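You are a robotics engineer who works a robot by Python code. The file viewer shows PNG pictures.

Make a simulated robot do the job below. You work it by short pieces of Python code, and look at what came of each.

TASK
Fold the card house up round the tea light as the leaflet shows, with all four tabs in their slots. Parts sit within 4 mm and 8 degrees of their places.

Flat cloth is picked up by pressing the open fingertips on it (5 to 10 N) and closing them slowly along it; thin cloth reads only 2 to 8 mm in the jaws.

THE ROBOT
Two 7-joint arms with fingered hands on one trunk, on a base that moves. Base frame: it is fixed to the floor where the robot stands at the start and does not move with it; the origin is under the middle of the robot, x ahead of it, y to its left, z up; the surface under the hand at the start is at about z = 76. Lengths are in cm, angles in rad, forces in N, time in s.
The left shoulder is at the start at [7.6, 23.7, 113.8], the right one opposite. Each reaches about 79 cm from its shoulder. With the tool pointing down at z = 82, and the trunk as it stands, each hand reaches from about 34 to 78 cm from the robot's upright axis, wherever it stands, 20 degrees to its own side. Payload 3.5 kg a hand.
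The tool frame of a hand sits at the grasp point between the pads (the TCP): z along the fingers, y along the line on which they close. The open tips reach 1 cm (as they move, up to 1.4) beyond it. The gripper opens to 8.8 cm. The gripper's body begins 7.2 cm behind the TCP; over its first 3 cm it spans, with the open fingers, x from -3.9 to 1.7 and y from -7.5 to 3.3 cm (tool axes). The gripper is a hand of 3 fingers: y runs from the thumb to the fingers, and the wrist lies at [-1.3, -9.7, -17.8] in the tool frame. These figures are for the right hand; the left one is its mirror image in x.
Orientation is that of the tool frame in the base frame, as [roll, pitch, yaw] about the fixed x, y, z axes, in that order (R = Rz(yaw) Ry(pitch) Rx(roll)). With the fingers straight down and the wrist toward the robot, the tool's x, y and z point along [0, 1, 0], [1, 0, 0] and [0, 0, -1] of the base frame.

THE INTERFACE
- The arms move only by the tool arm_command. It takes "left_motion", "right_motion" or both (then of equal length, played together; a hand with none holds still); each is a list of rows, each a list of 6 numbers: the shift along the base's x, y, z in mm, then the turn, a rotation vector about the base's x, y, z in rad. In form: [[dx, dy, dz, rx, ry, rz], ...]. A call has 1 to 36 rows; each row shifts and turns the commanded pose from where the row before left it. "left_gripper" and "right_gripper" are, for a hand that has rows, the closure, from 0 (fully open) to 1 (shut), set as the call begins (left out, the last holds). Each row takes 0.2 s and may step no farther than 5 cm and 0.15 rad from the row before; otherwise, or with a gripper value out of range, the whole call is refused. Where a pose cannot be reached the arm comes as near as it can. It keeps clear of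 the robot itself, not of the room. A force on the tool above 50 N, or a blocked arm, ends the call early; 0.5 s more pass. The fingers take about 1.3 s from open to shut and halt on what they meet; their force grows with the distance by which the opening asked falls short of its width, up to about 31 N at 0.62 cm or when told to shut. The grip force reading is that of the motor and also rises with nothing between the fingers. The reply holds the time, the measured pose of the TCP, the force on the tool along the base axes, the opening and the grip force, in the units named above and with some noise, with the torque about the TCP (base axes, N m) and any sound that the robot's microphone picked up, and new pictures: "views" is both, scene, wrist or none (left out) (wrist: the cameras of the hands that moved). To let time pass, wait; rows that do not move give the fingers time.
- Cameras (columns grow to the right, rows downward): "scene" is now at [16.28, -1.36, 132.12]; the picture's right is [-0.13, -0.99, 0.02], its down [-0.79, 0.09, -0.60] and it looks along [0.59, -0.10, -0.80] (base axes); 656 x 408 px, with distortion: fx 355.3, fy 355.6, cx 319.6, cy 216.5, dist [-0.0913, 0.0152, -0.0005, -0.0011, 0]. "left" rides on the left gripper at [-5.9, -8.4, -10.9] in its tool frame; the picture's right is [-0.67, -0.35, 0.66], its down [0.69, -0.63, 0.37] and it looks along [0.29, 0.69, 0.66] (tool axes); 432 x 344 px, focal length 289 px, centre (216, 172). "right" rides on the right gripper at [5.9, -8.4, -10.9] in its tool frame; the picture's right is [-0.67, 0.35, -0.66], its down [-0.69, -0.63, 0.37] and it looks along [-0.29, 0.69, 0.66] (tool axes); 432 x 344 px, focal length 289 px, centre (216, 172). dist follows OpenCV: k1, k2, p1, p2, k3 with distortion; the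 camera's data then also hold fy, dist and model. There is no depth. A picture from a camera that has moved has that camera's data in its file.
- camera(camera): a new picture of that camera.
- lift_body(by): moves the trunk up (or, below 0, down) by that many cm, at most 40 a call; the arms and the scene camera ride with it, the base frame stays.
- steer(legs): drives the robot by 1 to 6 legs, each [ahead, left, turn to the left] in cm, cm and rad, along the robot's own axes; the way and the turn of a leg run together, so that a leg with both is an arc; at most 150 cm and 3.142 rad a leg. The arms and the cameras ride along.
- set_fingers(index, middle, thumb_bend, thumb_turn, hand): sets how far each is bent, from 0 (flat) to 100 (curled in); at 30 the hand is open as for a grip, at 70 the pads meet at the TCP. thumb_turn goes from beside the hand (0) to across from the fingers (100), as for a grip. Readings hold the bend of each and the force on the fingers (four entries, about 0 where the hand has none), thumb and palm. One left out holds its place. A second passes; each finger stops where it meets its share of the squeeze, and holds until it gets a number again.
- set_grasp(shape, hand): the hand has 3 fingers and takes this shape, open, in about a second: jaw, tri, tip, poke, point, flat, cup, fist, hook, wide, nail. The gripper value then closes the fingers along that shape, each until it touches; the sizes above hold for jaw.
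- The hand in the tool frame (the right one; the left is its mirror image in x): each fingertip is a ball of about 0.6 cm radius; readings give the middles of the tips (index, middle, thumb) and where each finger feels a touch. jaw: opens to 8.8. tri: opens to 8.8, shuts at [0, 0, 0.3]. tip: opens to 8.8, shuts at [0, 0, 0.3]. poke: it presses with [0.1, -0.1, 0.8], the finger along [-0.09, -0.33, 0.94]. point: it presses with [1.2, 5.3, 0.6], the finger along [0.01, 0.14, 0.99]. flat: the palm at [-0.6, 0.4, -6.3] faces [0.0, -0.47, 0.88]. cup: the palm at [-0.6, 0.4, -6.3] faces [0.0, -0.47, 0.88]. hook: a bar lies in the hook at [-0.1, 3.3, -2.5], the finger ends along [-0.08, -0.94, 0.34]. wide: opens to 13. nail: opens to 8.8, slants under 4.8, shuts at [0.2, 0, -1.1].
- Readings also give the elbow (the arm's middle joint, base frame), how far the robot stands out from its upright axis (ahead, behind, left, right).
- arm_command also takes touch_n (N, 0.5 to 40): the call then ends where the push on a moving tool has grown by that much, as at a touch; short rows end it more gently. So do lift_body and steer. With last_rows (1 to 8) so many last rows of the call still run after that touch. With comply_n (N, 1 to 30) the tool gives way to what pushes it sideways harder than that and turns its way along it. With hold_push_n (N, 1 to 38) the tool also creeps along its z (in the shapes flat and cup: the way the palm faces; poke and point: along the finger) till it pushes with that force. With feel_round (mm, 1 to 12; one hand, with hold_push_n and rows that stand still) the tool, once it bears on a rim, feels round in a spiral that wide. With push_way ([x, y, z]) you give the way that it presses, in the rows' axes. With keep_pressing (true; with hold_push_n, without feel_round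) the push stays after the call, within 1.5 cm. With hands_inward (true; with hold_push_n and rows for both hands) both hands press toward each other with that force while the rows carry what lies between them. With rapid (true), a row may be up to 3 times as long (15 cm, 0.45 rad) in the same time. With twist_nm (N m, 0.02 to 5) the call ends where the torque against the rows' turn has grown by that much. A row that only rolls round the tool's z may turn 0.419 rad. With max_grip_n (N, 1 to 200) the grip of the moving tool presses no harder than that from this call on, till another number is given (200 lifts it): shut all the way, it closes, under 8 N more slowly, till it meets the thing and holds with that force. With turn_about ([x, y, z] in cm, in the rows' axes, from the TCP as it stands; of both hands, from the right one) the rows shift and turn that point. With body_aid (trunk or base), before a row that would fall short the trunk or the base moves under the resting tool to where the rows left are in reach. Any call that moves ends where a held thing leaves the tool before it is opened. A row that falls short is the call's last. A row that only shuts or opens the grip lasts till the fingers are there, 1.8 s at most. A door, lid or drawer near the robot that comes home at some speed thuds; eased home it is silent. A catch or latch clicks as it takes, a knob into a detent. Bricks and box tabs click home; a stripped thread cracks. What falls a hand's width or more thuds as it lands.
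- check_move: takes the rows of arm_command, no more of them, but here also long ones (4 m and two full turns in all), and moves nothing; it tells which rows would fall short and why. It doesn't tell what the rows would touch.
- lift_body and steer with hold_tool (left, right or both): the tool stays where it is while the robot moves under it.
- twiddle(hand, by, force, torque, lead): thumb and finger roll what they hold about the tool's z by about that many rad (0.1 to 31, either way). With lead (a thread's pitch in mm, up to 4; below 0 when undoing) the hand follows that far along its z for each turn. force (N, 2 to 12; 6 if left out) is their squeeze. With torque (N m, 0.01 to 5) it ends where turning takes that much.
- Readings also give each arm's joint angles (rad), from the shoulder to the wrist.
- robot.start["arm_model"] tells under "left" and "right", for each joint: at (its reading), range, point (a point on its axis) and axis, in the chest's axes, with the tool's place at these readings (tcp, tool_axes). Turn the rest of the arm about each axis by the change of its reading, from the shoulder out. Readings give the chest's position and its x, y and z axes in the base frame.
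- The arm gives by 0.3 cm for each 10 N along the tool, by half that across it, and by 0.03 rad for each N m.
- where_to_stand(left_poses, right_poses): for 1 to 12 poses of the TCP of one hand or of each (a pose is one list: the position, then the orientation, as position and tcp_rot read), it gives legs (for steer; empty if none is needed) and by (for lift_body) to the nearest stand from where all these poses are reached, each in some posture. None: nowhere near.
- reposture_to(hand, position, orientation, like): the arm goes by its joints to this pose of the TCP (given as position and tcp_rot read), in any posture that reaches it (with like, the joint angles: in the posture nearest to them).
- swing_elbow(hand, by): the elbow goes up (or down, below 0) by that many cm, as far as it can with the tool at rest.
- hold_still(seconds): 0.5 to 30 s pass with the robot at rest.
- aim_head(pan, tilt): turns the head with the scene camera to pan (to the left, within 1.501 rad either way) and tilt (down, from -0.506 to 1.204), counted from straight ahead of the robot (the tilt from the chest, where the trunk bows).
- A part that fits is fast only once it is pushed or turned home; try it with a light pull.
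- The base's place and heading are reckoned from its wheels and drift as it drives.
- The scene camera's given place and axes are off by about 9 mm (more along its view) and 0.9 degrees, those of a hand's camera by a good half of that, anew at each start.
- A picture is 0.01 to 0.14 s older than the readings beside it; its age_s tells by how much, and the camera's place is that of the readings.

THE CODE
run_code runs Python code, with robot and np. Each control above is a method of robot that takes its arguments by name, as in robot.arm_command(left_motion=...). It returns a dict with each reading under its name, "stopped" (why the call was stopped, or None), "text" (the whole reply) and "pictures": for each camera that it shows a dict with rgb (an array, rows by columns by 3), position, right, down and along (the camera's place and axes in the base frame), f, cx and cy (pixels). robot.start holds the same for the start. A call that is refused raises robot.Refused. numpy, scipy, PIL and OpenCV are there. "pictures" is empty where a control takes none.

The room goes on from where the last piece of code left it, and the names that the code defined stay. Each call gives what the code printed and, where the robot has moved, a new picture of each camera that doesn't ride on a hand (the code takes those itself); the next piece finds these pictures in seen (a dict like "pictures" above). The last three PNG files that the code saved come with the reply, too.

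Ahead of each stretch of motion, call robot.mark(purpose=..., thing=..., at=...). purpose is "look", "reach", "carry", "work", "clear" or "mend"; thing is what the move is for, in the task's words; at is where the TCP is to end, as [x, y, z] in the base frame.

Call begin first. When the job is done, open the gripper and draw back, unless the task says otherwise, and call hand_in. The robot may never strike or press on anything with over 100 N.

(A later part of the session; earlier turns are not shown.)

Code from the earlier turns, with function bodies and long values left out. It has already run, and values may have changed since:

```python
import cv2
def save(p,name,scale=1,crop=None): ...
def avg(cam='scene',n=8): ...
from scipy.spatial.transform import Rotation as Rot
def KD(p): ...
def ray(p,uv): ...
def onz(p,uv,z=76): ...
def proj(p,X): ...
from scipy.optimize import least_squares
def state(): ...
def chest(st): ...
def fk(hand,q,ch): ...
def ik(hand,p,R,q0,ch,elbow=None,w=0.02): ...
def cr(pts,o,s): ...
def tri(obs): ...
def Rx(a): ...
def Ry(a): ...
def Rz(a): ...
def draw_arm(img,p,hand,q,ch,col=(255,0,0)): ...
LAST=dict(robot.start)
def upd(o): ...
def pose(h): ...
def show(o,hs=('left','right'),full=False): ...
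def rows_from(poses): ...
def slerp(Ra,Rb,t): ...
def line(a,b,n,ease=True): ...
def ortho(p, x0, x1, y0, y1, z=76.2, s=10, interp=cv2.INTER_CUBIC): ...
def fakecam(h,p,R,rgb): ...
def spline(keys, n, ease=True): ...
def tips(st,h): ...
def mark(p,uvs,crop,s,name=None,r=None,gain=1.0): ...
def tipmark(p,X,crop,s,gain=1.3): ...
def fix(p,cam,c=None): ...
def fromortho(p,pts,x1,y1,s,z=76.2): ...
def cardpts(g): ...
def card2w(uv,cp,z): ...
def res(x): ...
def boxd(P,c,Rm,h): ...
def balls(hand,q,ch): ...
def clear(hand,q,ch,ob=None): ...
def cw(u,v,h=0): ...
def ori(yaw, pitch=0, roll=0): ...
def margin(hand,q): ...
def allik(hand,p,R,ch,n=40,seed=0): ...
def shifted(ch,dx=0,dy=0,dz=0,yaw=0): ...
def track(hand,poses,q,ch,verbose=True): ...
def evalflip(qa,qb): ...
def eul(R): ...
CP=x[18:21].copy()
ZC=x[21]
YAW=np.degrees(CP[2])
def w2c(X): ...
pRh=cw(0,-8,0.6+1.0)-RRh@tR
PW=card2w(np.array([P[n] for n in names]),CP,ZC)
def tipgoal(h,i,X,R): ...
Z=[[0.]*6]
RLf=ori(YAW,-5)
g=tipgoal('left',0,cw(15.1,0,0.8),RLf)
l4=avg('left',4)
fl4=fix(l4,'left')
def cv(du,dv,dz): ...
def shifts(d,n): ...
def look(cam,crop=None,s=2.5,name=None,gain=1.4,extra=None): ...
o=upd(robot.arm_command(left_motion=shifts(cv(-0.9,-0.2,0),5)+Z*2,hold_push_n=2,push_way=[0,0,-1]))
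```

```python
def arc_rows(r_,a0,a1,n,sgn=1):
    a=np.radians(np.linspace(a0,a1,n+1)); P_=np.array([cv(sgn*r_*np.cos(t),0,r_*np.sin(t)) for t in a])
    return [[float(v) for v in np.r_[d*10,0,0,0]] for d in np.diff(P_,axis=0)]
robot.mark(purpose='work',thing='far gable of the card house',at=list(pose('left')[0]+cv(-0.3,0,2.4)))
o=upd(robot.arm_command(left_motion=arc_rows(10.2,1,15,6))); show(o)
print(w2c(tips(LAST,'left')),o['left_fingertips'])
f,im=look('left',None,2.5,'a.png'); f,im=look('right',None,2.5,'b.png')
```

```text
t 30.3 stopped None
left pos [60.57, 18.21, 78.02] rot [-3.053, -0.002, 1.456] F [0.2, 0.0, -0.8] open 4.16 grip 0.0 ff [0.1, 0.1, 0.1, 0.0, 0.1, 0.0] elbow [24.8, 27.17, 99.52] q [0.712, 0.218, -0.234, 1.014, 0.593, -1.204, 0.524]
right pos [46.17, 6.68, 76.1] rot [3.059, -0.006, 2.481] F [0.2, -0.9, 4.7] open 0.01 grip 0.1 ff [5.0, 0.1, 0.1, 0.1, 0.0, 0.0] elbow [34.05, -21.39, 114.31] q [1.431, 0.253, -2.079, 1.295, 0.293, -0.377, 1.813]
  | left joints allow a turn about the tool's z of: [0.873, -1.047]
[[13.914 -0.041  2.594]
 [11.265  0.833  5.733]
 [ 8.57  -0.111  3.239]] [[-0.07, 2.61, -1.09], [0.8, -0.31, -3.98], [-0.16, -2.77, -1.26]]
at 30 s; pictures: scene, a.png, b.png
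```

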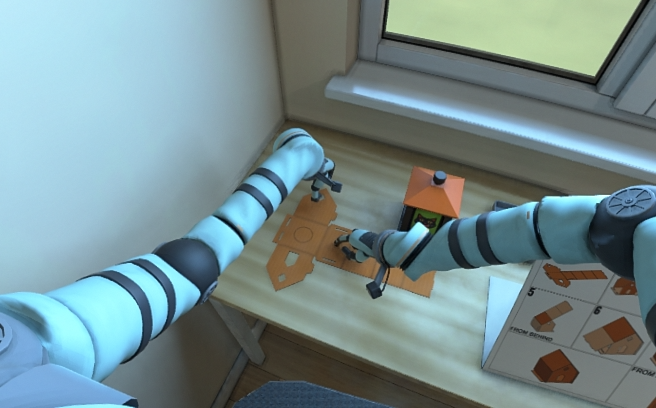

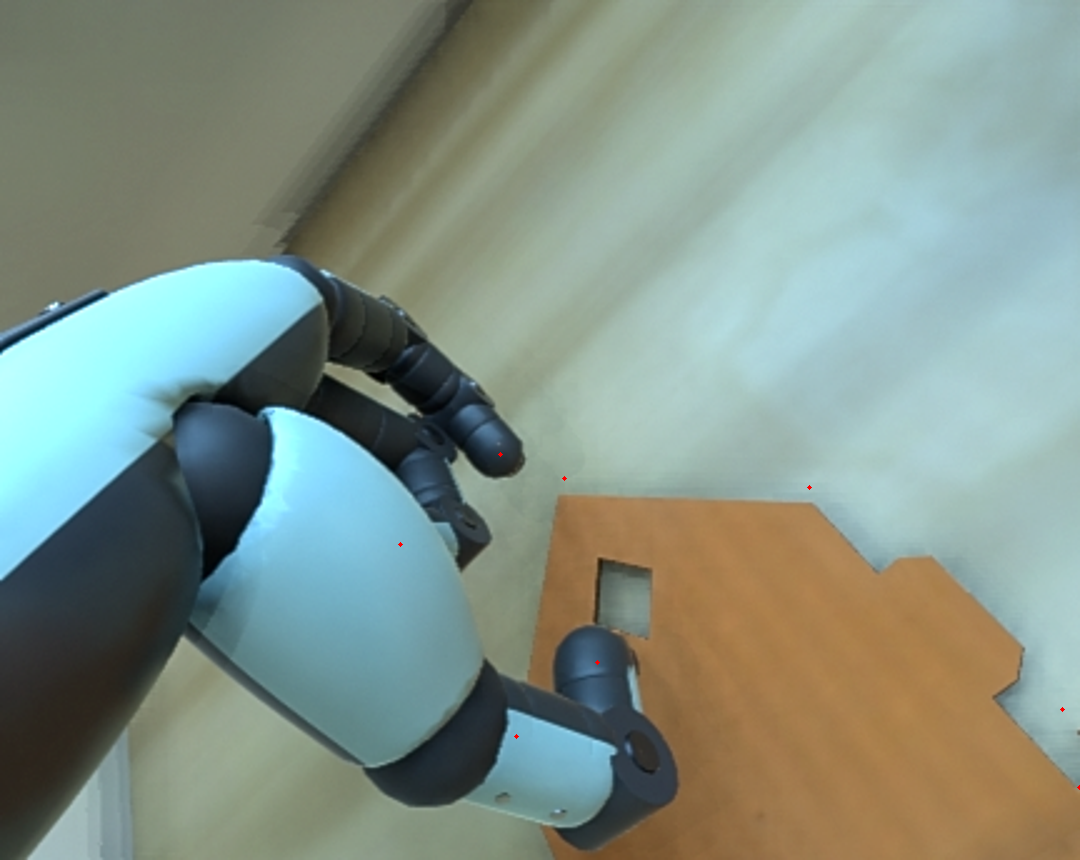

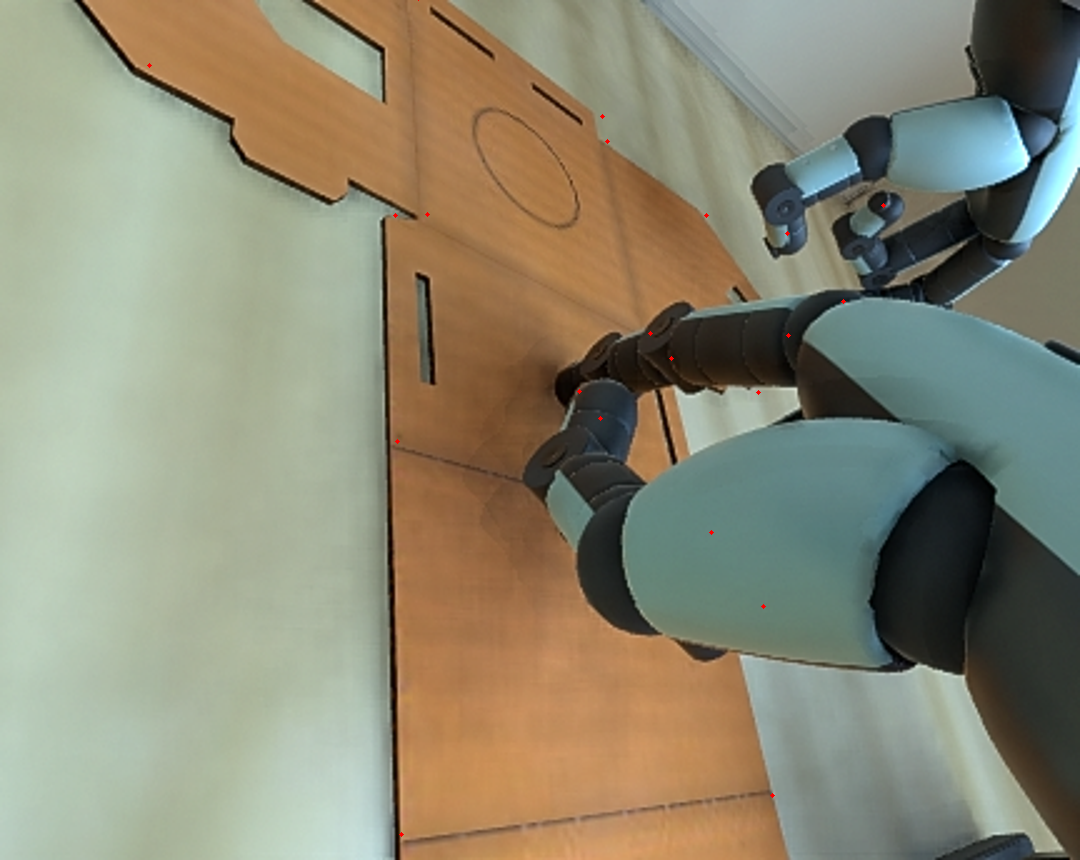

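```python
W_,H_,T_g,D_,S_,FL_=4.25,5.94,10.2,4.0,4.85,5.61
LEN=[6.15,6.25,6.25,5.7]; V0=4.3
def model(m):
    # m: dict x,y,th(deg),gf,gn,a0..a3 (deg); points of the card's inner (top) face in world
    pts={}; 
    def gab(sg,a,r_,v): a=np.radians(a); return np.array([sg*(D_+r_*np.cos(a)),v,r_*np.sin(a)])
    for k,sg,a in (('f',1,m['gf']),('n',-1,m['gn'])):
        pts[k+'t']=gab(sg,a,T_g,0); pts[k+'eL']=gab(sg,a,H_,W_); pts[k+'eR']=gab(sg,a,H_,-W_)
        pts['h'+k+'L']=gab(sg,a,0,W_); pts['h'+k+'R']=gab(sg,a,0,-W_)
        for nm,r_,v in (('T0',1.78,-W_),('T1',1.85,-4.7),('T2',2.17,-5.04),('T3',3.85,-5.04),('T4',4.17,-4.7),('T5',4.24,-W_),('D0',6.0,0),('D1',7.04,0.83),('D2',8.07,0),('D3',7.04,-0.83)): pts[k+nm]=gab(sg,a,r_,v)
    pts['flf']=np.array([D_,FL_,0]);pts['fln']=np.array([-D_,FL_,0])
    for k,sg in (('f',1),('n',-1)):
        pts['F'+k+'0']=np.array([sg*0.8,4.4,0]);pts['F'+k+'1']=np.array([sg*3.2,4.4,0])
    o_=np.array([0,-V0,0.]); a=0
    for i in range(4):
        a+=np.radians(m['a%d'%i]); d=np.array([0,-np.cos(a),np.sin(a)])
        if i==0:
            for k,sg in (('f',1),('n',-1)):
                pts['s'+k]=o_+d*0.5+[sg*S_,0,0]; pts['S'+k+'0']=o_+d*1.68+[sg*3.96,0,0]; pts['S'+k+'1']=o_+d*4.49+[sg*3.96,0,0]
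        o_=o_+d*LEN[i]; nm=['c1','c2','c3','e'][i]
        pts[nm+'f']=o_+[S_,0,0]; pts[nm+'n']=o_+[-S_,0,0]
    Rm=Rz(m['th'])@Rx(m.get('rx',0))@Ry(m.get('ry',0)); t=np.array([m['x'],m['y'],m['z']])
    return {k:Rm@v+t for k,v in pts.items()}
EDGES=[['hfL','feL','ft','feR','fT5','fT4','fT3','fT2','fT1','fT0','hfR'],['hnL','neL','nt','neR','nT5','nT4','nT3','nT2','nT1','nT0','hnR'],['fD0','fD1','fD2','fD3','fD0'],['nD0','nD1','nD2','nD3','nD0'],
       ['hfR','hfL','flf','fln','hnL','hnR','hfR'],['hfR','sf','c1f','c2f','c3f','ef','en','c3n','c2n','c1n','sn','hnR'],['c1f','c1n'],['c2f','c2n'],['c3f','c3n'],['Sf0','Sf1'],['Sn0','Sn1'],['Ff0','Ff1'],['Fn0','Fn1']]
M=dict(x=CP[0],y=CP[1],z=ZC,th=YAW,gf=0,gn=0,a0=0,a1=0,a2=0,a3=0)
def fit(m,obs,free,shift=False):
    # obs: (fixed picture, name, uv)
    def f(v):
        mm=dict(m); mm.update(zip(free,v)); P_=model(mm)
        return np.concatenate([proj(p,P_[n])[0]-u for p,n,u in obs]+[1e-3*(v-np.array([m.get(k,0) for k in free]))])
    s_=least_squares(f,np.array([m.get(k,0) for k in free],float)); mm=dict(m); mm.update(zip(free,[float(a) for a in s_.x]))
    print({k:round(mm[k],2) for k in free},'res',s_.fun[:2*len(obs)].round(1))
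    return mm
def overlay(f,m,crop=None,s=2.5,name=None,gain=1.4,col=(0,255,255)):
    crop=crop or (0,0,f['rgb'].shape[1],f['rgb'].shape[0])
    im=mark(f,[],crop,s,gain=gain); P_=model(m)
    for e in EDGES:
        for a,b in zip(e[:-1],e[1:]):
            X=np.linspace(P_[a],P_[b],max(2,int(np.linalg.norm(P_[a]-P_[b])*2.5)))
            X=X[(X-f['position'])@f['along']>2]
            if len(X)==0: continue
            for u in (proj(f,X)-crop[:2]+0.5)*s-0.5:
                if np.abs(u).max()<5000: cv2.circle(im,(int(round(u[0])),int(round(u[1]))),1,col,-1)
    if name: save(im,name)
    return im
def ob(f,d,o_=(0,0),s=2.5): return [(f,n,cr([u],o_,s)[0]) for n,u in d.items()]
def shot(cam,n=3): return fix(avg(cam,n),cam)
fL=shot('left'); fR=shot('right')
obs=ob(fL,dict(ft=(558,494),feR=(813,503),fD2=(598,557),fT0=(994,696)))+ob(fR,dict(hnR=(416,217),sn=(385,219),c1n=(390,447),flf=(594,118),hfL=(601,144),neR=(137,68),c2n=(398,840),c2f=(772,793)))
M=fit(M,obs,['x','y','th','gf'])
overlay(fL,M,name='a.png');overlay(fR,M,name='b.png');
```

```text
{'x': 49.09, 'y': 19.39, 'th': -5.39, 'gf': 1.22} res [ 0.6 -1.6 -1.1 -2.   1.5  0.  -2.  -1.9  0.7 -1.7  0.2 -1.9  0.2 -0.4 -0.1 -3.4 -0.5 -3.5 -2.2 -1.4  0.4  2.4 -0.4  0.2]
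at 30 s; pictures: a.png, b.png
```

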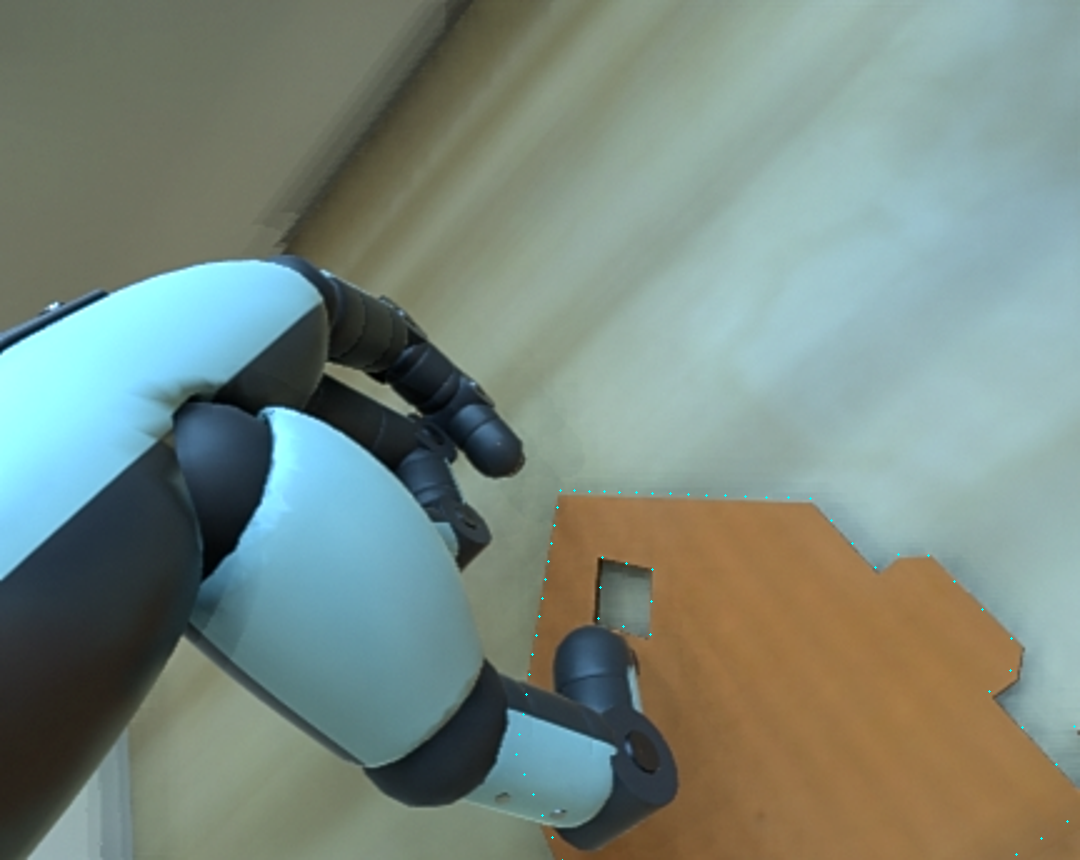

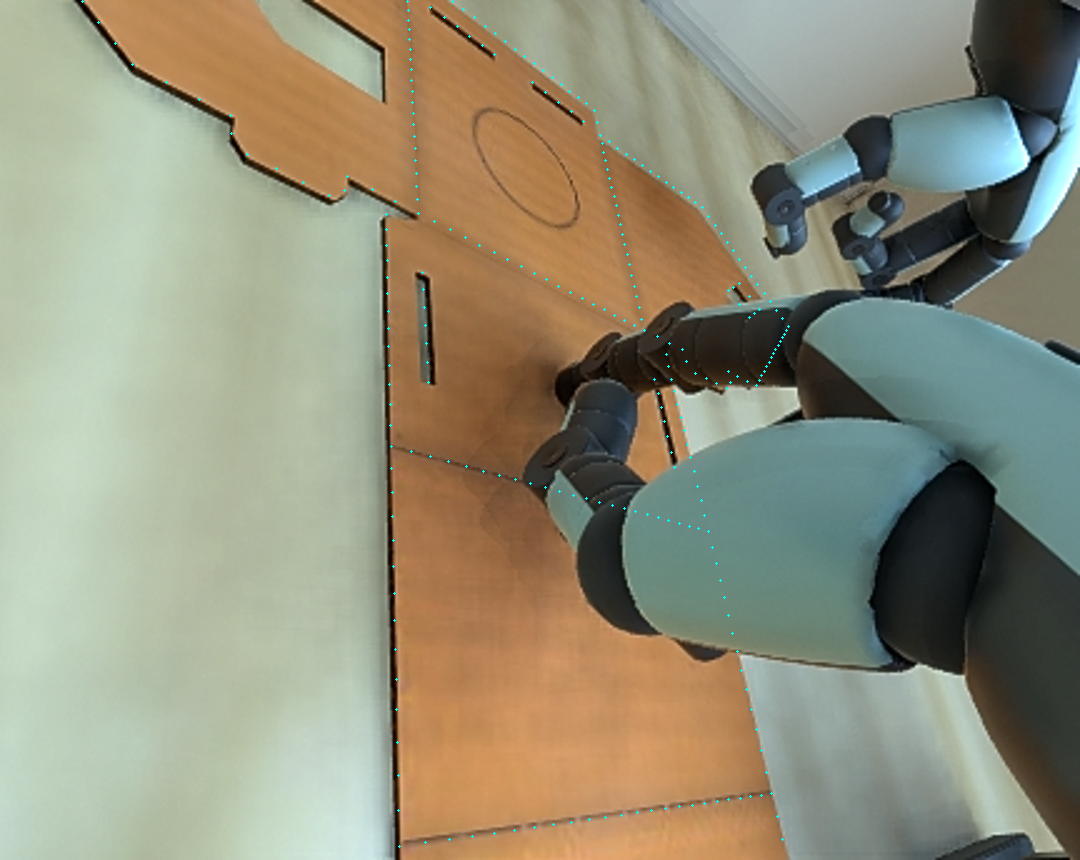

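```python
M['gf']=0; M=fit(M,obs,['x','y','th','z'])
def intool(f,st,h,uv,xt):
    p=np.array(st[h+'_position']); R=Rot.from_euler('xyz',st[h+'_tcp_rot']).as_matrix()
    o_=R.T@(f['position']-p); d=ray(f,uv)@R
    return o_+d*((xt-o_[0])/d[:,0])[:,None]
print('index DIP',intool(fL,LAST,'left',cr([(479,390)],(0,0),2.5),-0.75),'PIP',intool(fL,LAST,'left',cr([(405,315)],(0,0),2.5),-0.9),'tip',LAST['left_fingertips'][0])
print('thumb IP',intool(fL,LAST,'left',cr([(642,748)],(0,0),2.5),-0.9),LAST['left_fingertips'][2])
print('thumb IP from right',intool(fR,LAST,'left',cr([(785,207)],(0,0),2.5),-0.9),'nail',intool(fR,LAST,'left',cr([(765,240),(776,257)],(0,0),2.5),-0.3),'ball',intool(fR,LAST,'left',cr([(791,236)],(0,0),2.5),-0.16))
fR=shot('right',8); fL=shot('left',8)
a=mark(fR,[],(292,60,332,110),16,gain=2); b=mark(fL,[],(175,145,225,195),16,gain=2.5); c=mark(fL,[],(215,245,265,295),16,gain=2.5)
save(np.hstack([a,b,c]),'a.png',0.7)
```

```text
{'x': 49.14, 'y': 19.42, 'th': -5.4, 'z': 76.2} res [ 2.9 -0.6 -0.7 -1.2  3.2  0.6 -3.2 -2.3  0.5 -0.9  0.1 -1.1  0.1 -0.2 -0.4 -2.7 -0.9 -2.9 -1.5  0.   0.2  1.2 -1.4 -0.4]
index DIP [[-0.75   3.56  -1.988]] PIP [[-0.9    4.773 -3.836]] tip [-0.07, 2.61, -1.09]
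thumb IP [[-0.9   -4.829 -2.493]] [-0.16, -2.77, -1.26]
thumb IP from right [[-0.9   -4.809 -1.957]] nail [[-0.3   -3.23  -0.633]
 [-0.3   -2.135 -0.499]] ball [[-0.16  -2.544 -1.3  ]]
at 30 s; pictures: a.png
```

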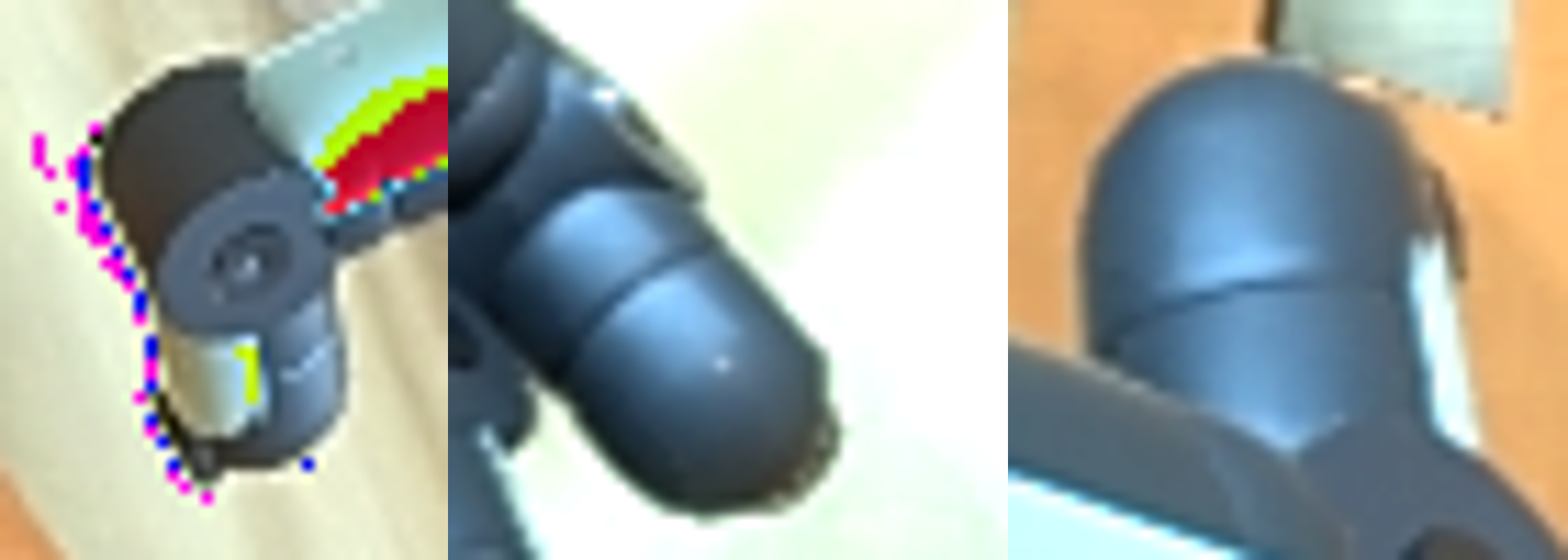

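```python
def setM(m):
    global M,CP,ZC,YAW,PW
    M=dict(m); CP=np.array([m['x'],m['y'],np.radians(m['th'])]); ZC=m['z']; YAW=m['th']; PW=np.array(list(model(m).values()))
M['z']=76.18; setM(M)
Rp=ori(YAW-45,0)
mid=np.array([-0.15,0,-1.15])
gp=cw(12.11,-0.97,1.25)-Rp@mid
ch=chest(LAST)
path=line(pose('left'),(gp,Rp),8)
track('left',path[4::4]+[(gp-[0,0,1],Rp)],np.array(LAST['left_joint angles']),ch)
print(robot.check_move(left_motion=rows_from(path)+[[0,0,-9,0,0,0]])['text'])
robot.mark(purpose='mend',thing='far gable of the card house',at=list(gp))
o=upd(robot.arm_command(left_motion=rows_from(path),left_gripper=0.8)); show(o)
print(w2c(tips(LAST,'left')),o['left_fingertips'])
def tipsdraw(im,f,crop,s,hs=('left','right'),drop=None):
    for h in hs:
        for X in tips(LAST,h):
            d=(X-f['position'])@f['along']
            if d<3: continue
            u=(proj(f,X)[0]-crop[:2]+.5)*s-.5
            if np.abs(u).max()>4000: continue
            cv2.circle(im,(int(u[0]),int(u[1])),int(0.55*f['f']/d*s),(255,0,0),1)
            if drop is not None:
                u=(proj(f,[X[0],X[1],drop])[0]-crop[:2]+.5)*s-.5
                if np.abs(u).max()<4000: cv2.drawMarker(im,(int(u[0]),int(u[1])),(255,255,0),cv2.MARKER_CROSS,10,1)
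    return im
def view(cam,name,crop=None,s=2.5,gain=1.3,m=None,drop=None,n=3,hs=('left','right')):
    f=shot(cam,n); crop=crop or (0,0,f['rgb'].shape[1],f['rgb'].shape[0])
    im=overlay(f,m or M,crop,s,gain=gain); tipsdraw(im,f,np.array(crop),s,hs,drop); save(im,name); return f
fL=view('left','a.png',(160,150,320,300),6,drop=ZC); fR=view('right','b.png')
```

```text
[60.9 17.8 77.2] [ 0.75  0.26 -0.23  0.89  0.9  -1.09 -0.07] 0.0 m 0.66 [ 25.6  28.2 100.4] {'table': (5.5, 'hand')}
[61.2 17.4 76.3] [ 0.88  0.23 -0.1   0.56  1.2  -1.11 -0.75] 0.0 m 0.53 [ 28.5  26.7 103.4] {'table': (4.6, 'hand')}
[61.2 17.4 75.3] [ 0.92  0.22 -0.09  0.46  1.21 -1.06 -0.83] 0.0 m 0.42 [ 29.1  26.2 104.1] {'table': (3.6, 'hand')}
every row is in reach
left fingertips at the last pose, as now bent (base frame): [[62.8, 15.3, 76.6], [61.6, 18.1, 79.5], [59.4, 19.4, 76.7]]
t 32.4 stopped None
left pos [61.28, 17.4, 76.33] rot [3.14, 0.001, 0.692] F [0.2, -0.2, 0.2] open 1.76 grip 0.0 ff [0.0, 0.0, 0.1, 0.1, 0.0, 0.0] elbow [28.61, 27.04, 103.79] q [0.894, 0.26, -0.201, 0.545, 1.286, -1.072, -0.756]
right pos [46.2, 6.72, 76.11] rot [3.058, -0.006, 2.481] F [0.3, -0.5, 5.5] open 8.06 grip 0.1 ff [5.3, 0.0, 0.1, 0.0, 0.0, 0.0] elbow [34.05, -21.39, 114.31] q [1.431, 0.253, -2.079, 1.295, 0.293, -0.379, 1.813]
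  | left joints allow a turn about the tool's z of: [0.0, -1.745]
[[13.199 -2.047  1.163]
 [12.538 -0.169  4.019]
 [11.09   0.157  1.278]] [[-0.18, 1.49, -1.01], [0.68, -0.3, -3.87], [-0.11, -1.56, -1.13]]
at 32 s; pictures: scene, a.png, b.png
```

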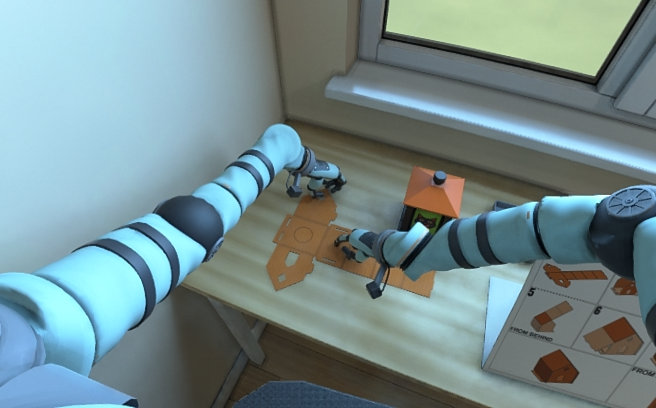

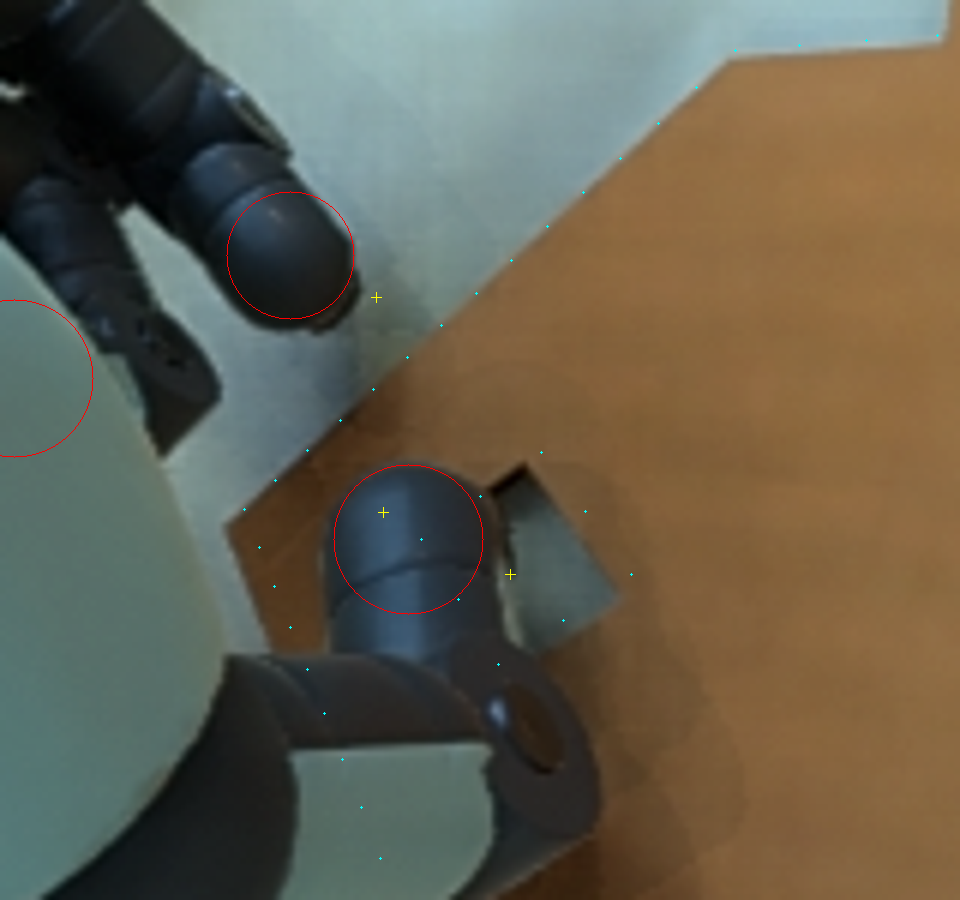

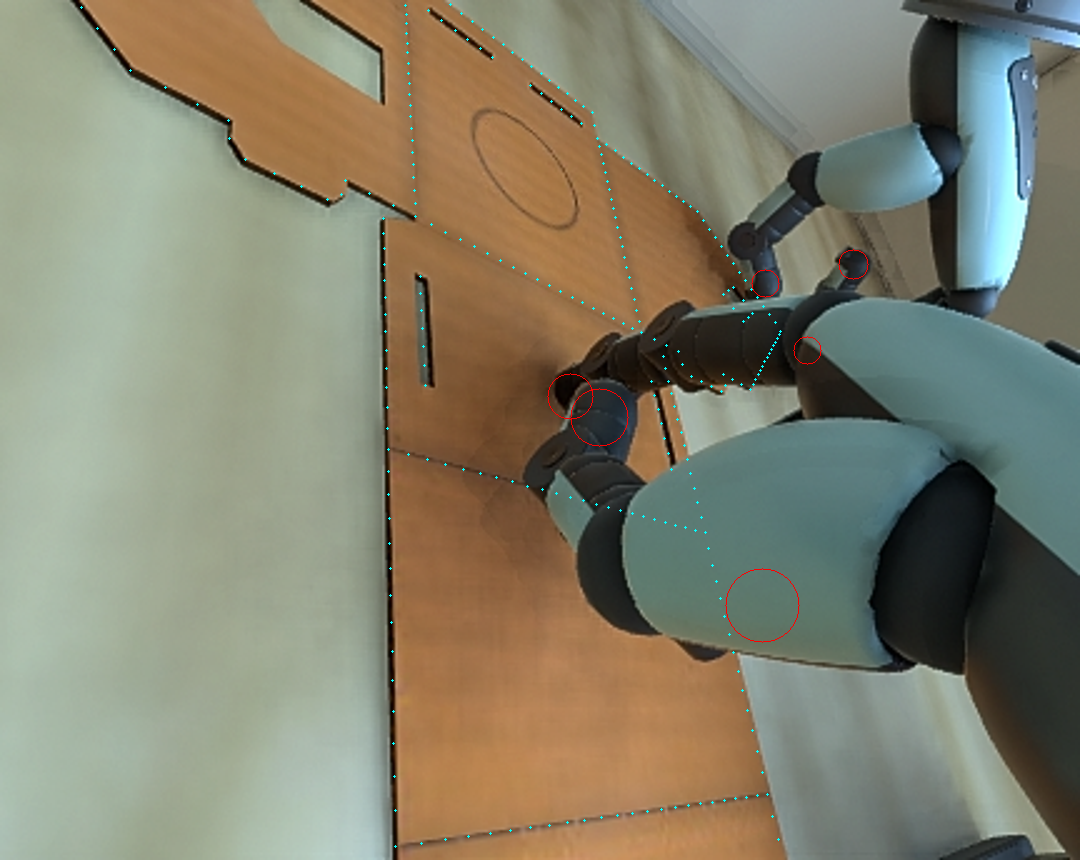

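```python
robot.mark(purpose='reach',thing='far gable of the card house',at=list(gp-[0,0,0.8]))
o=upd(robot.arm_command(left_motion=shifts([0,0,-0.6],2)+Z*3,hold_push_n=3,push_way=[0,0,-1])); show(o,('left',))
print(w2c(tips(LAST,'left')),o['left_fingertips'])
o=upd(robot.arm_command(left_motion=Z*5,left_gripper=1.0,max_grip_n=5,hold_push_n=3,push_way=[0,0,-1])); show(o)
print(w2c(tips(LAST,'left')),o['left_fingertips'])
fL=view('left','a.png',(160,150,320,300),6,drop=ZC)
```

```text
t 33.6 stopped None
left pos [61.36, 17.23, 75.53] rot [3.137, 0.004, 0.692] F [0.3, -0.7, 2.6] open 1.8 grip 0.1 ff [0.9, 0.0, 0.0, 0.0, 1.9, 0.0] elbow [29.35, 26.03, 104.72] q [0.934, 0.243, -0.185, 0.431, 1.304, -1.028, -0.843]
  | left joints allow a turn about the tool's z of: [0.0, -1.745]
[[13.351 -2.247  0.428]
 [12.634 -0.314  3.216]
 [11.171 -0.084  0.594]] [[-0.17, 1.56, -1.07], [0.68, -0.3, -3.87], [-0.18, -1.51, -1.25]]
t 35.2 stopped None
left pos [61.36, 17.26, 75.51] rot [3.134, 0.002, 0.691] F [1.2, -1.0, 3.1] open 1.07 grip 5.2 ff [7.3, 0.0, 0.0, 0.1, 3.7, 0.1] elbow [29.37, 26.2, 104.69] q [0.932, 0.243, -0.185, 0.435, 1.304, -1.03, -0.841]
right pos [46.16, 6.71, 76.11] rot [3.059, -0.006, 2.481] F [0.2, 1.3, 4.9] open 8.07 grip 0.1 ff [5.1, 0.0, 0.0, 0.0, 0.0, 0.0] elbow [34.05, -21.39, 114.31] q [1.431, 0.253, -2.079, 1.295, 0.293, -0.377, 1.813]
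  | left joints allow a turn about the tool's z of: [0.0, -1.745]
[[12.884 -1.842  0.438]
 [12.615 -0.234  3.916]
 [11.194 -0.123  0.449]] [[-0.23, 0.97, -1.1], [0.71, -0.33, -4.59], [-0.21, -1.44, -1.13]]
at 35 s; pictures: scene, a.png
```

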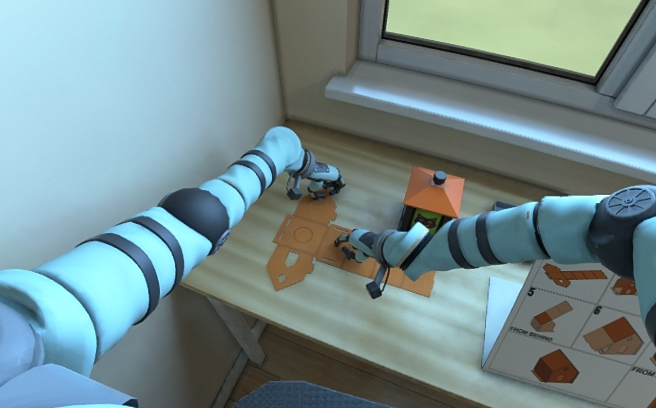

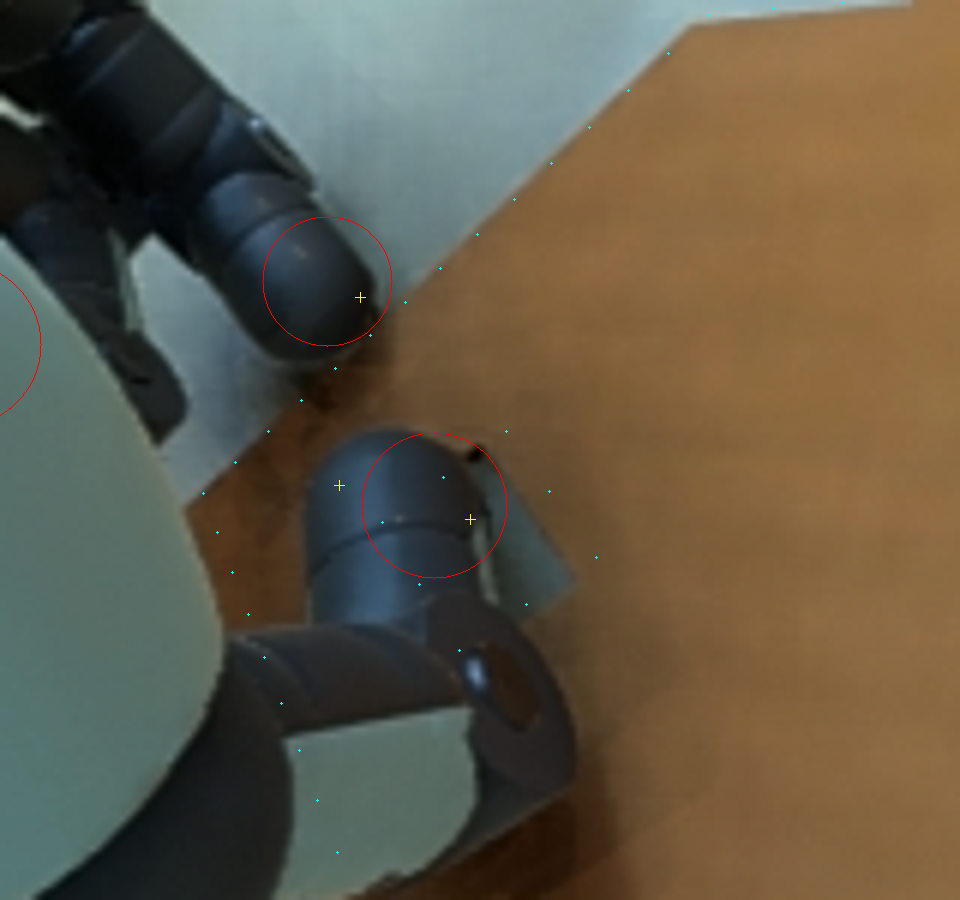

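```python
def turn_path(p,R,c,axis,a0,a1,n,follow=1.0,pivot=None):
    # carry the point 'pivot' (default TCP) about the axis through c; the tool turns by follow * angle
    pivot=p if pivot is None else pivot; out=[]
    for a in np.radians(np.linspace(a0,a1,n+1)-a0):
        Ra=Rot.from_rotvec(axis*a).as_matrix(); Rf=Rot.from_rotvec(axis*a*follow).as_matrix()
        out.append((c+Ra@(pivot-c)+Rf@(p-pivot),Rf@R))
    return out
hinge=cw(4,0,-0.08); ax=cv(0,-1,0)
p_,R_=pose('left')
path=turn_path(p_,R_,hinge,ax,0,15,5)
robot.mark(purpose='work',thing='far gable of the card house',at=list(path[-1][0]))
o=upd(robot.arm_command(left_motion=rows_from(path))); show(o)
print(w2c(tips(LAST,'left')),o['left_fingertips'])
m=dict(M);m['gf']=15
fL=view('left','a.png',m=m); fR=view('right','b.png',m=m)
```

```text
t 37.2 stopped None
left pos [61.08, 17.45, 77.7] rot [2.95, -0.178, 0.71] F [2.6, 0.2, -0.1] open 0.98 grip 5.4 ff [3.7, 0.0, 0.1, 0.0, 3.0, 0.0] elbow [23.01, 29.63, 98.52] q [0.648, 0.295, -0.197, 0.967, 1.211, -0.923, -0.789]
right pos [46.12, 6.71, 76.13] rot [3.061, -0.005, 2.483] F [-0.6, 0.3, 3.9] open 8.07 grip 0.1 ff [3.8, 0.0, 0.0, 0.1, 0.1, 0.1] elbow [34.09, -21.46, 114.35] q [1.435, 0.255, -2.08, 1.299, 0.297, -0.379, 1.813]
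  | left joints allow a turn about the tool's z of: [0.524, -1.222]
[[12.379 -1.693  2.613]
 [11.17  -0.168  6.254]
 [10.809 -0.048  2.42 ]] [[-0.2, 1.02, -0.97], [0.7, -0.2, -4.81], [-0.14, -1.25, -1.2]]
at 37 s; pictures: scene, a.png, b.png
```

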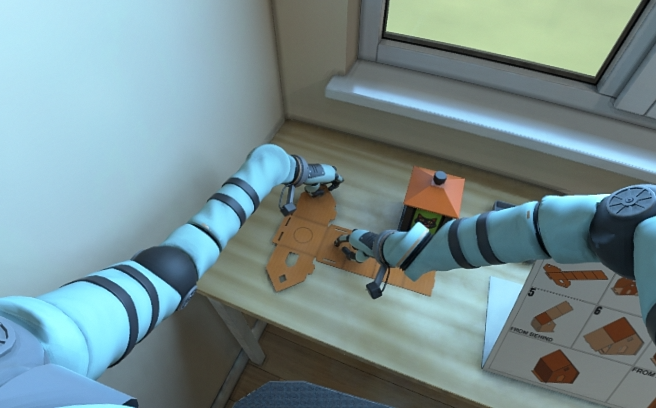

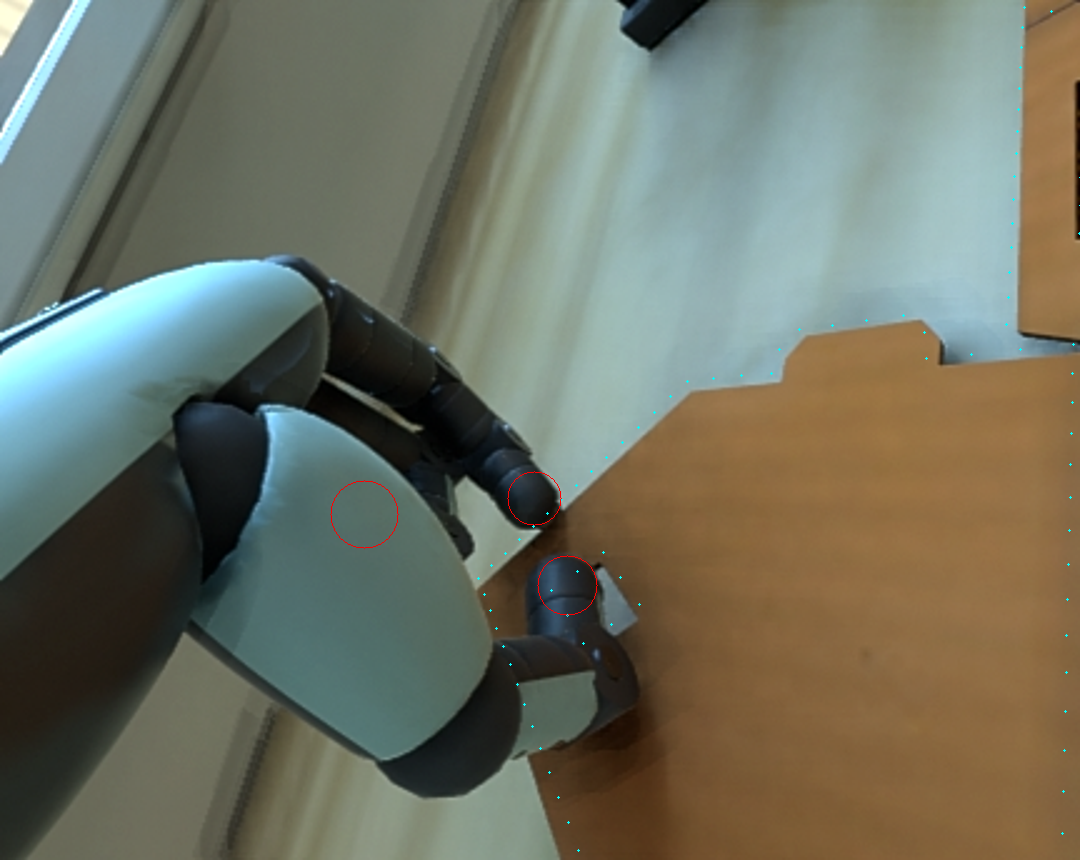

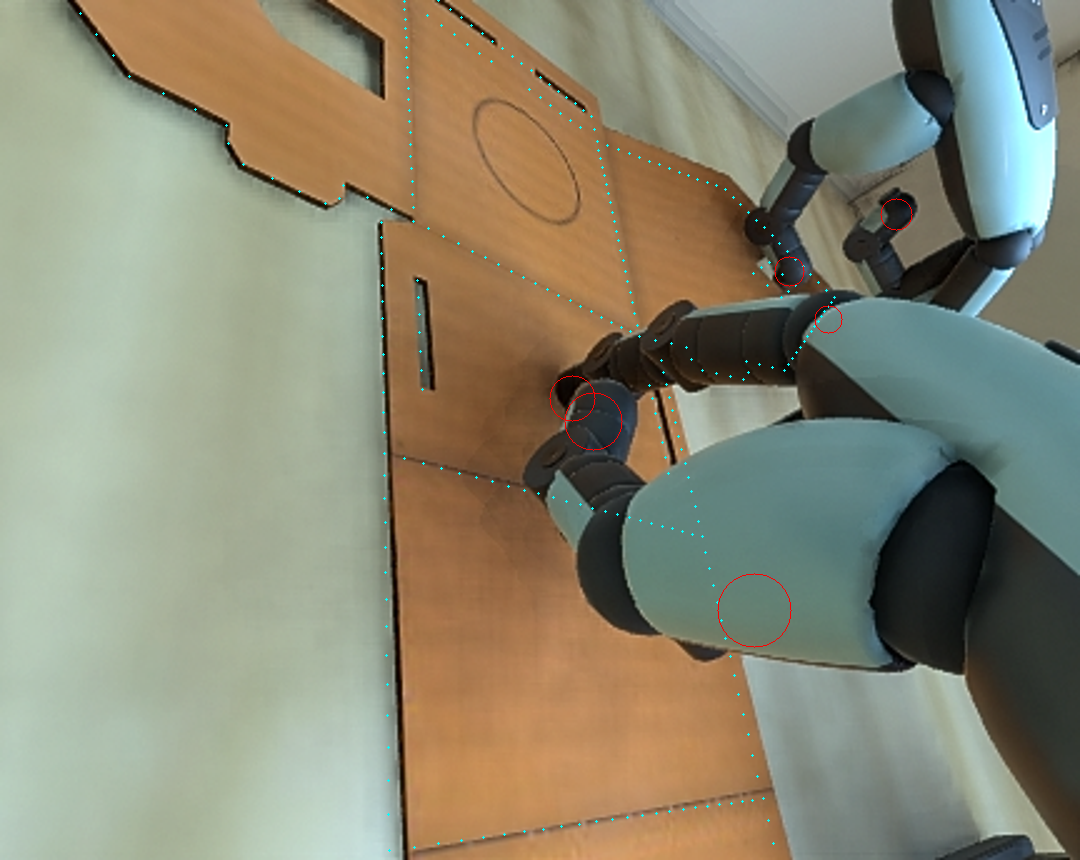

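```python
p_,R_=pose('left'); piv=tips(LAST,'left')[[0,2]].mean(0)
path=turn_path(p_,R_,hinge+cv(0.05,0,0),ax,15,52,10,follow=0.92,pivot=piv)
path=[(p+cv(0.1,0,0)*min(1,i/3),R) for i,(p,R) in enumerate(path)]
ch=chest(LAST); track('left',path[5::5],np.array(LAST['left_joint angles']),ch)
robot.mark(purpose='work',thing='far gable of the card house',at=list(path[-1][0]))
o=upd(robot.arm_command(left_motion=rows_from(path))); show(o)
print(w2c(tips(LAST,'left')),o['left_fingertips'],o['left_torque'])
m=dict(M);m['gf']=52
fL=view('left','a.png',m=m); fR=view('right','b.png',m=m)
```

```text
[60.2 17.5 80.1] [ 0.46  0.29 -0.16  1.22  1.22 -0.7  -1.04] 0.0 m 0.69 [18.1 31.  95.6] {'wall': (6.9, 'upper'), 'table': (5.4, 'cam')}
[58.6 17.7 82.2] [ 0.3   0.19 -0.04  1.33  1.53 -0.57 -1.66] 0.0 m 0.59 [13.4 29.  93.1] {'table': (3.1, 'cam')}
t 39.6 stopped None
left pos [58.52, 17.6, 82.15] rot [2.454, -0.557, 0.9] F [2.2, -0.5, 0.1] open 0.81 grip 5.0 ff [4.5, 0.0, 0.0, 0.1, 3.9, 0.0] elbow [13.63, 31.1, 93.92] q [0.309, 0.271, -0.155, 1.332, 1.58, -0.461, -1.662]
right pos [46.16, 6.68, 76.13] rot [3.061, -0.007, 2.483] F [-0.9, -0.1, 4.9] open 0.01 grip 0.1 ff [4.8, 0.0, 0.0, 0.0, 0.0, 0.0] elbow [34.09, -21.46, 114.35] q [1.433, 0.253, -2.08, 1.293, 0.295, -0.372, 1.812]
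  | left joints allow a turn about the tool's z of: [5.585, -0.873]
[[ 9.044 -1.878  6.969]
 [ 6.119 -0.331  9.358]
 [ 7.932 -0.133  5.954]] [[-0.36, 0.99, -1.0], [0.65, -0.17, -4.78], [-0.17, -1.3, -1.18]] [-0.01, 0.06, 0.0]
at 40 s; pictures: scene, a.png, b.png
```

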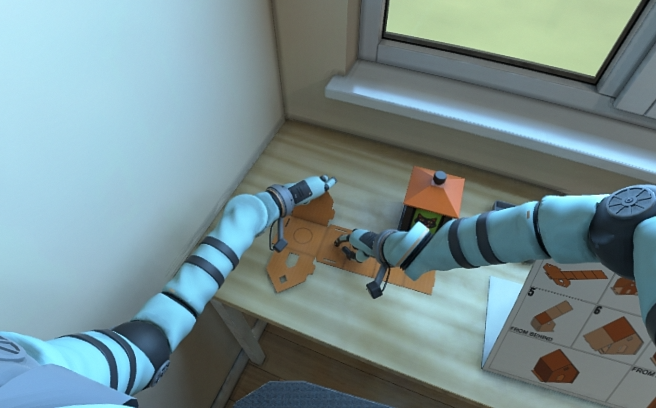

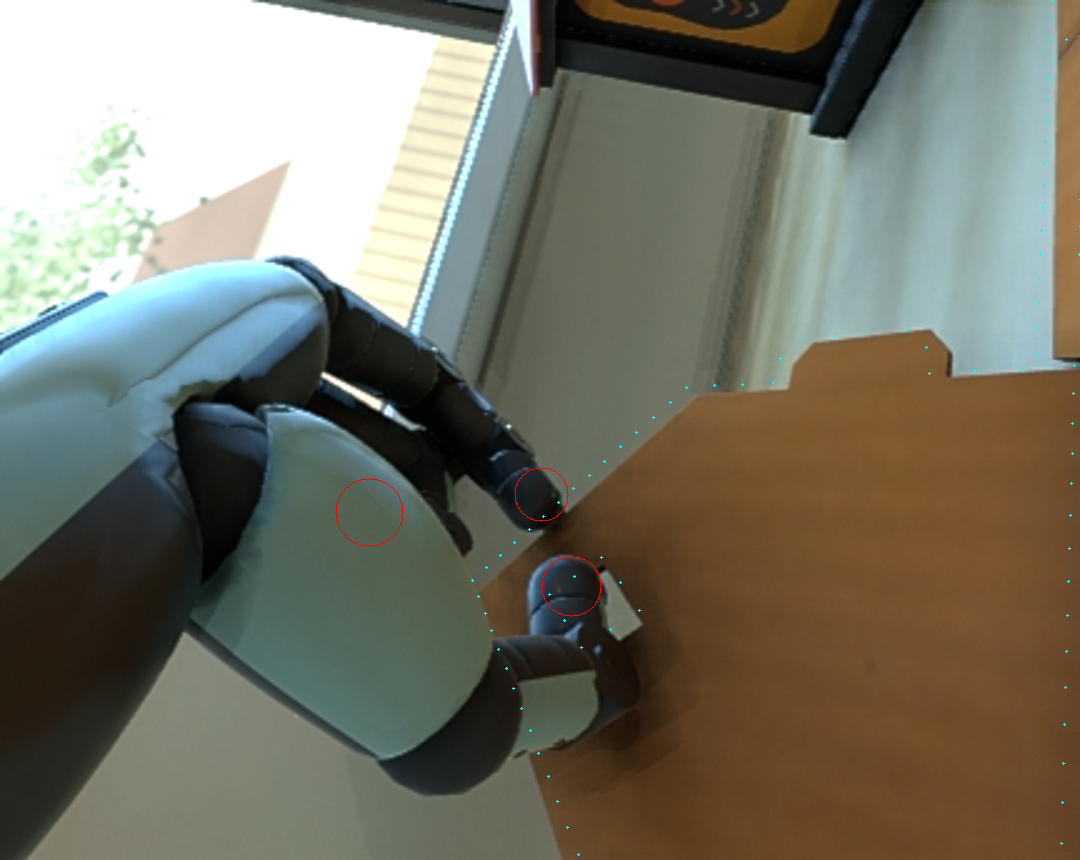

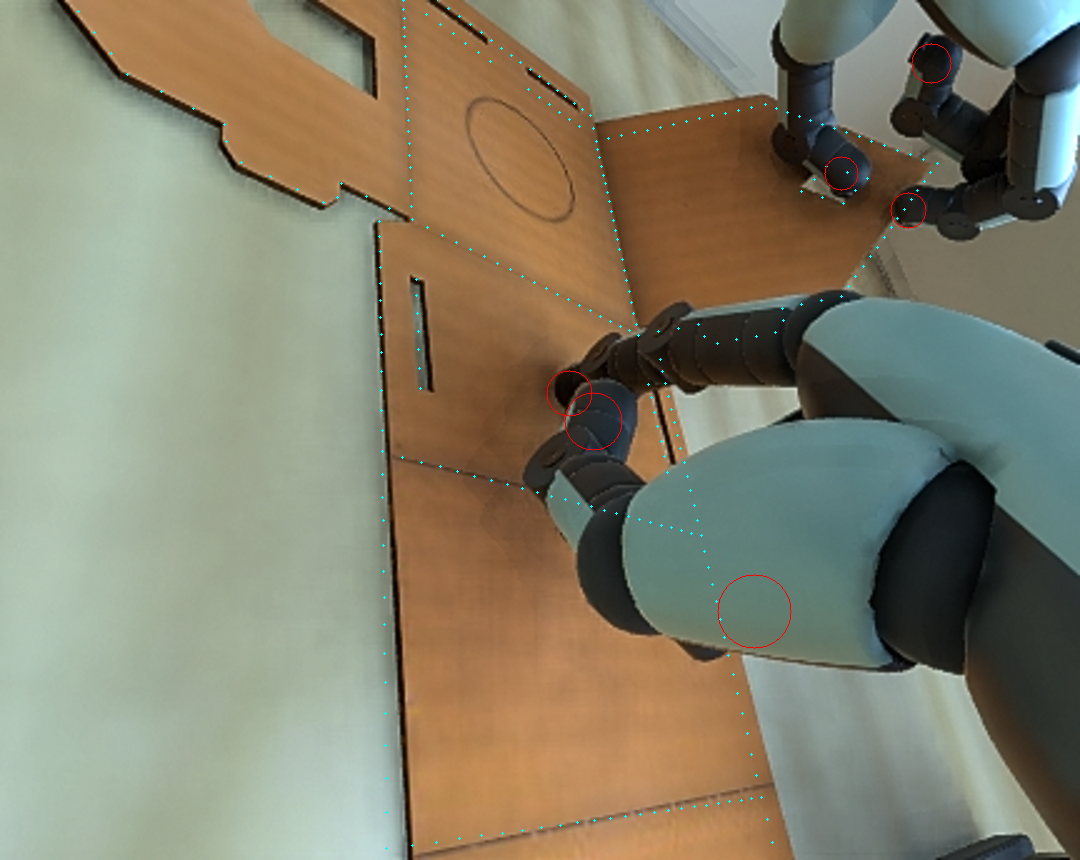

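```python
p_,R_=pose('left')
d=-R_[:,2]*1.8+cv(0.4,0,0.6)
robot.mark(purpose='work',thing='far gable of the card house',at=list(p_+d))
o=upd(robot.arm_command(left_motion=Z*2+shifts(d,4),left_gripper=0.8)); show(o)
print(w2c(tips(LAST,'left')),o['left_fingertips'],o['left_torque'])
fL=view('left','a.png',m=m); fR=view('right','b.png',m=m)
```

```text
t 42.0 stopped None
left pos [57.65, 17.7, 83.98] rot [2.454, -0.556, 0.899] F [0.4, -0.8, 0.6] open 1.75 grip 0.0 ff [0.0, 0.0, 0.0, 0.1, 0.1, 0.1] elbow [12.71, 32.01, 93.5] q [0.274, 0.302, -0.173, 1.442, 1.436, -0.464, -1.473]
right pos [46.16, 6.71, 76.14] rot [3.057, -0.007, 2.482] F [-1.2, 0.1, 5.9] open 0.01 grip 0.1 ff [5.6, 0.1, 0.1, 0.0, 0.0, 0.1] elbow [34.22, -21.57, 114.27] q [1.431, 0.255, -2.077, 1.293, 0.293, -0.374, 1.81]
  | left joints allow a turn about the tool's z of: [5.585, -0.873]
[[ 8.506 -2.103  9.174]
 [ 5.778 -0.163 10.641]
 [ 7.006  0.153  7.601]] [[-0.18, 1.52, -0.99], [0.71, -0.32, -4.02], [-0.1, -1.61, -1.1]] [0.0, 0.02, -0.02]
at 42 s; pictures: scene, a.png, b.png
```

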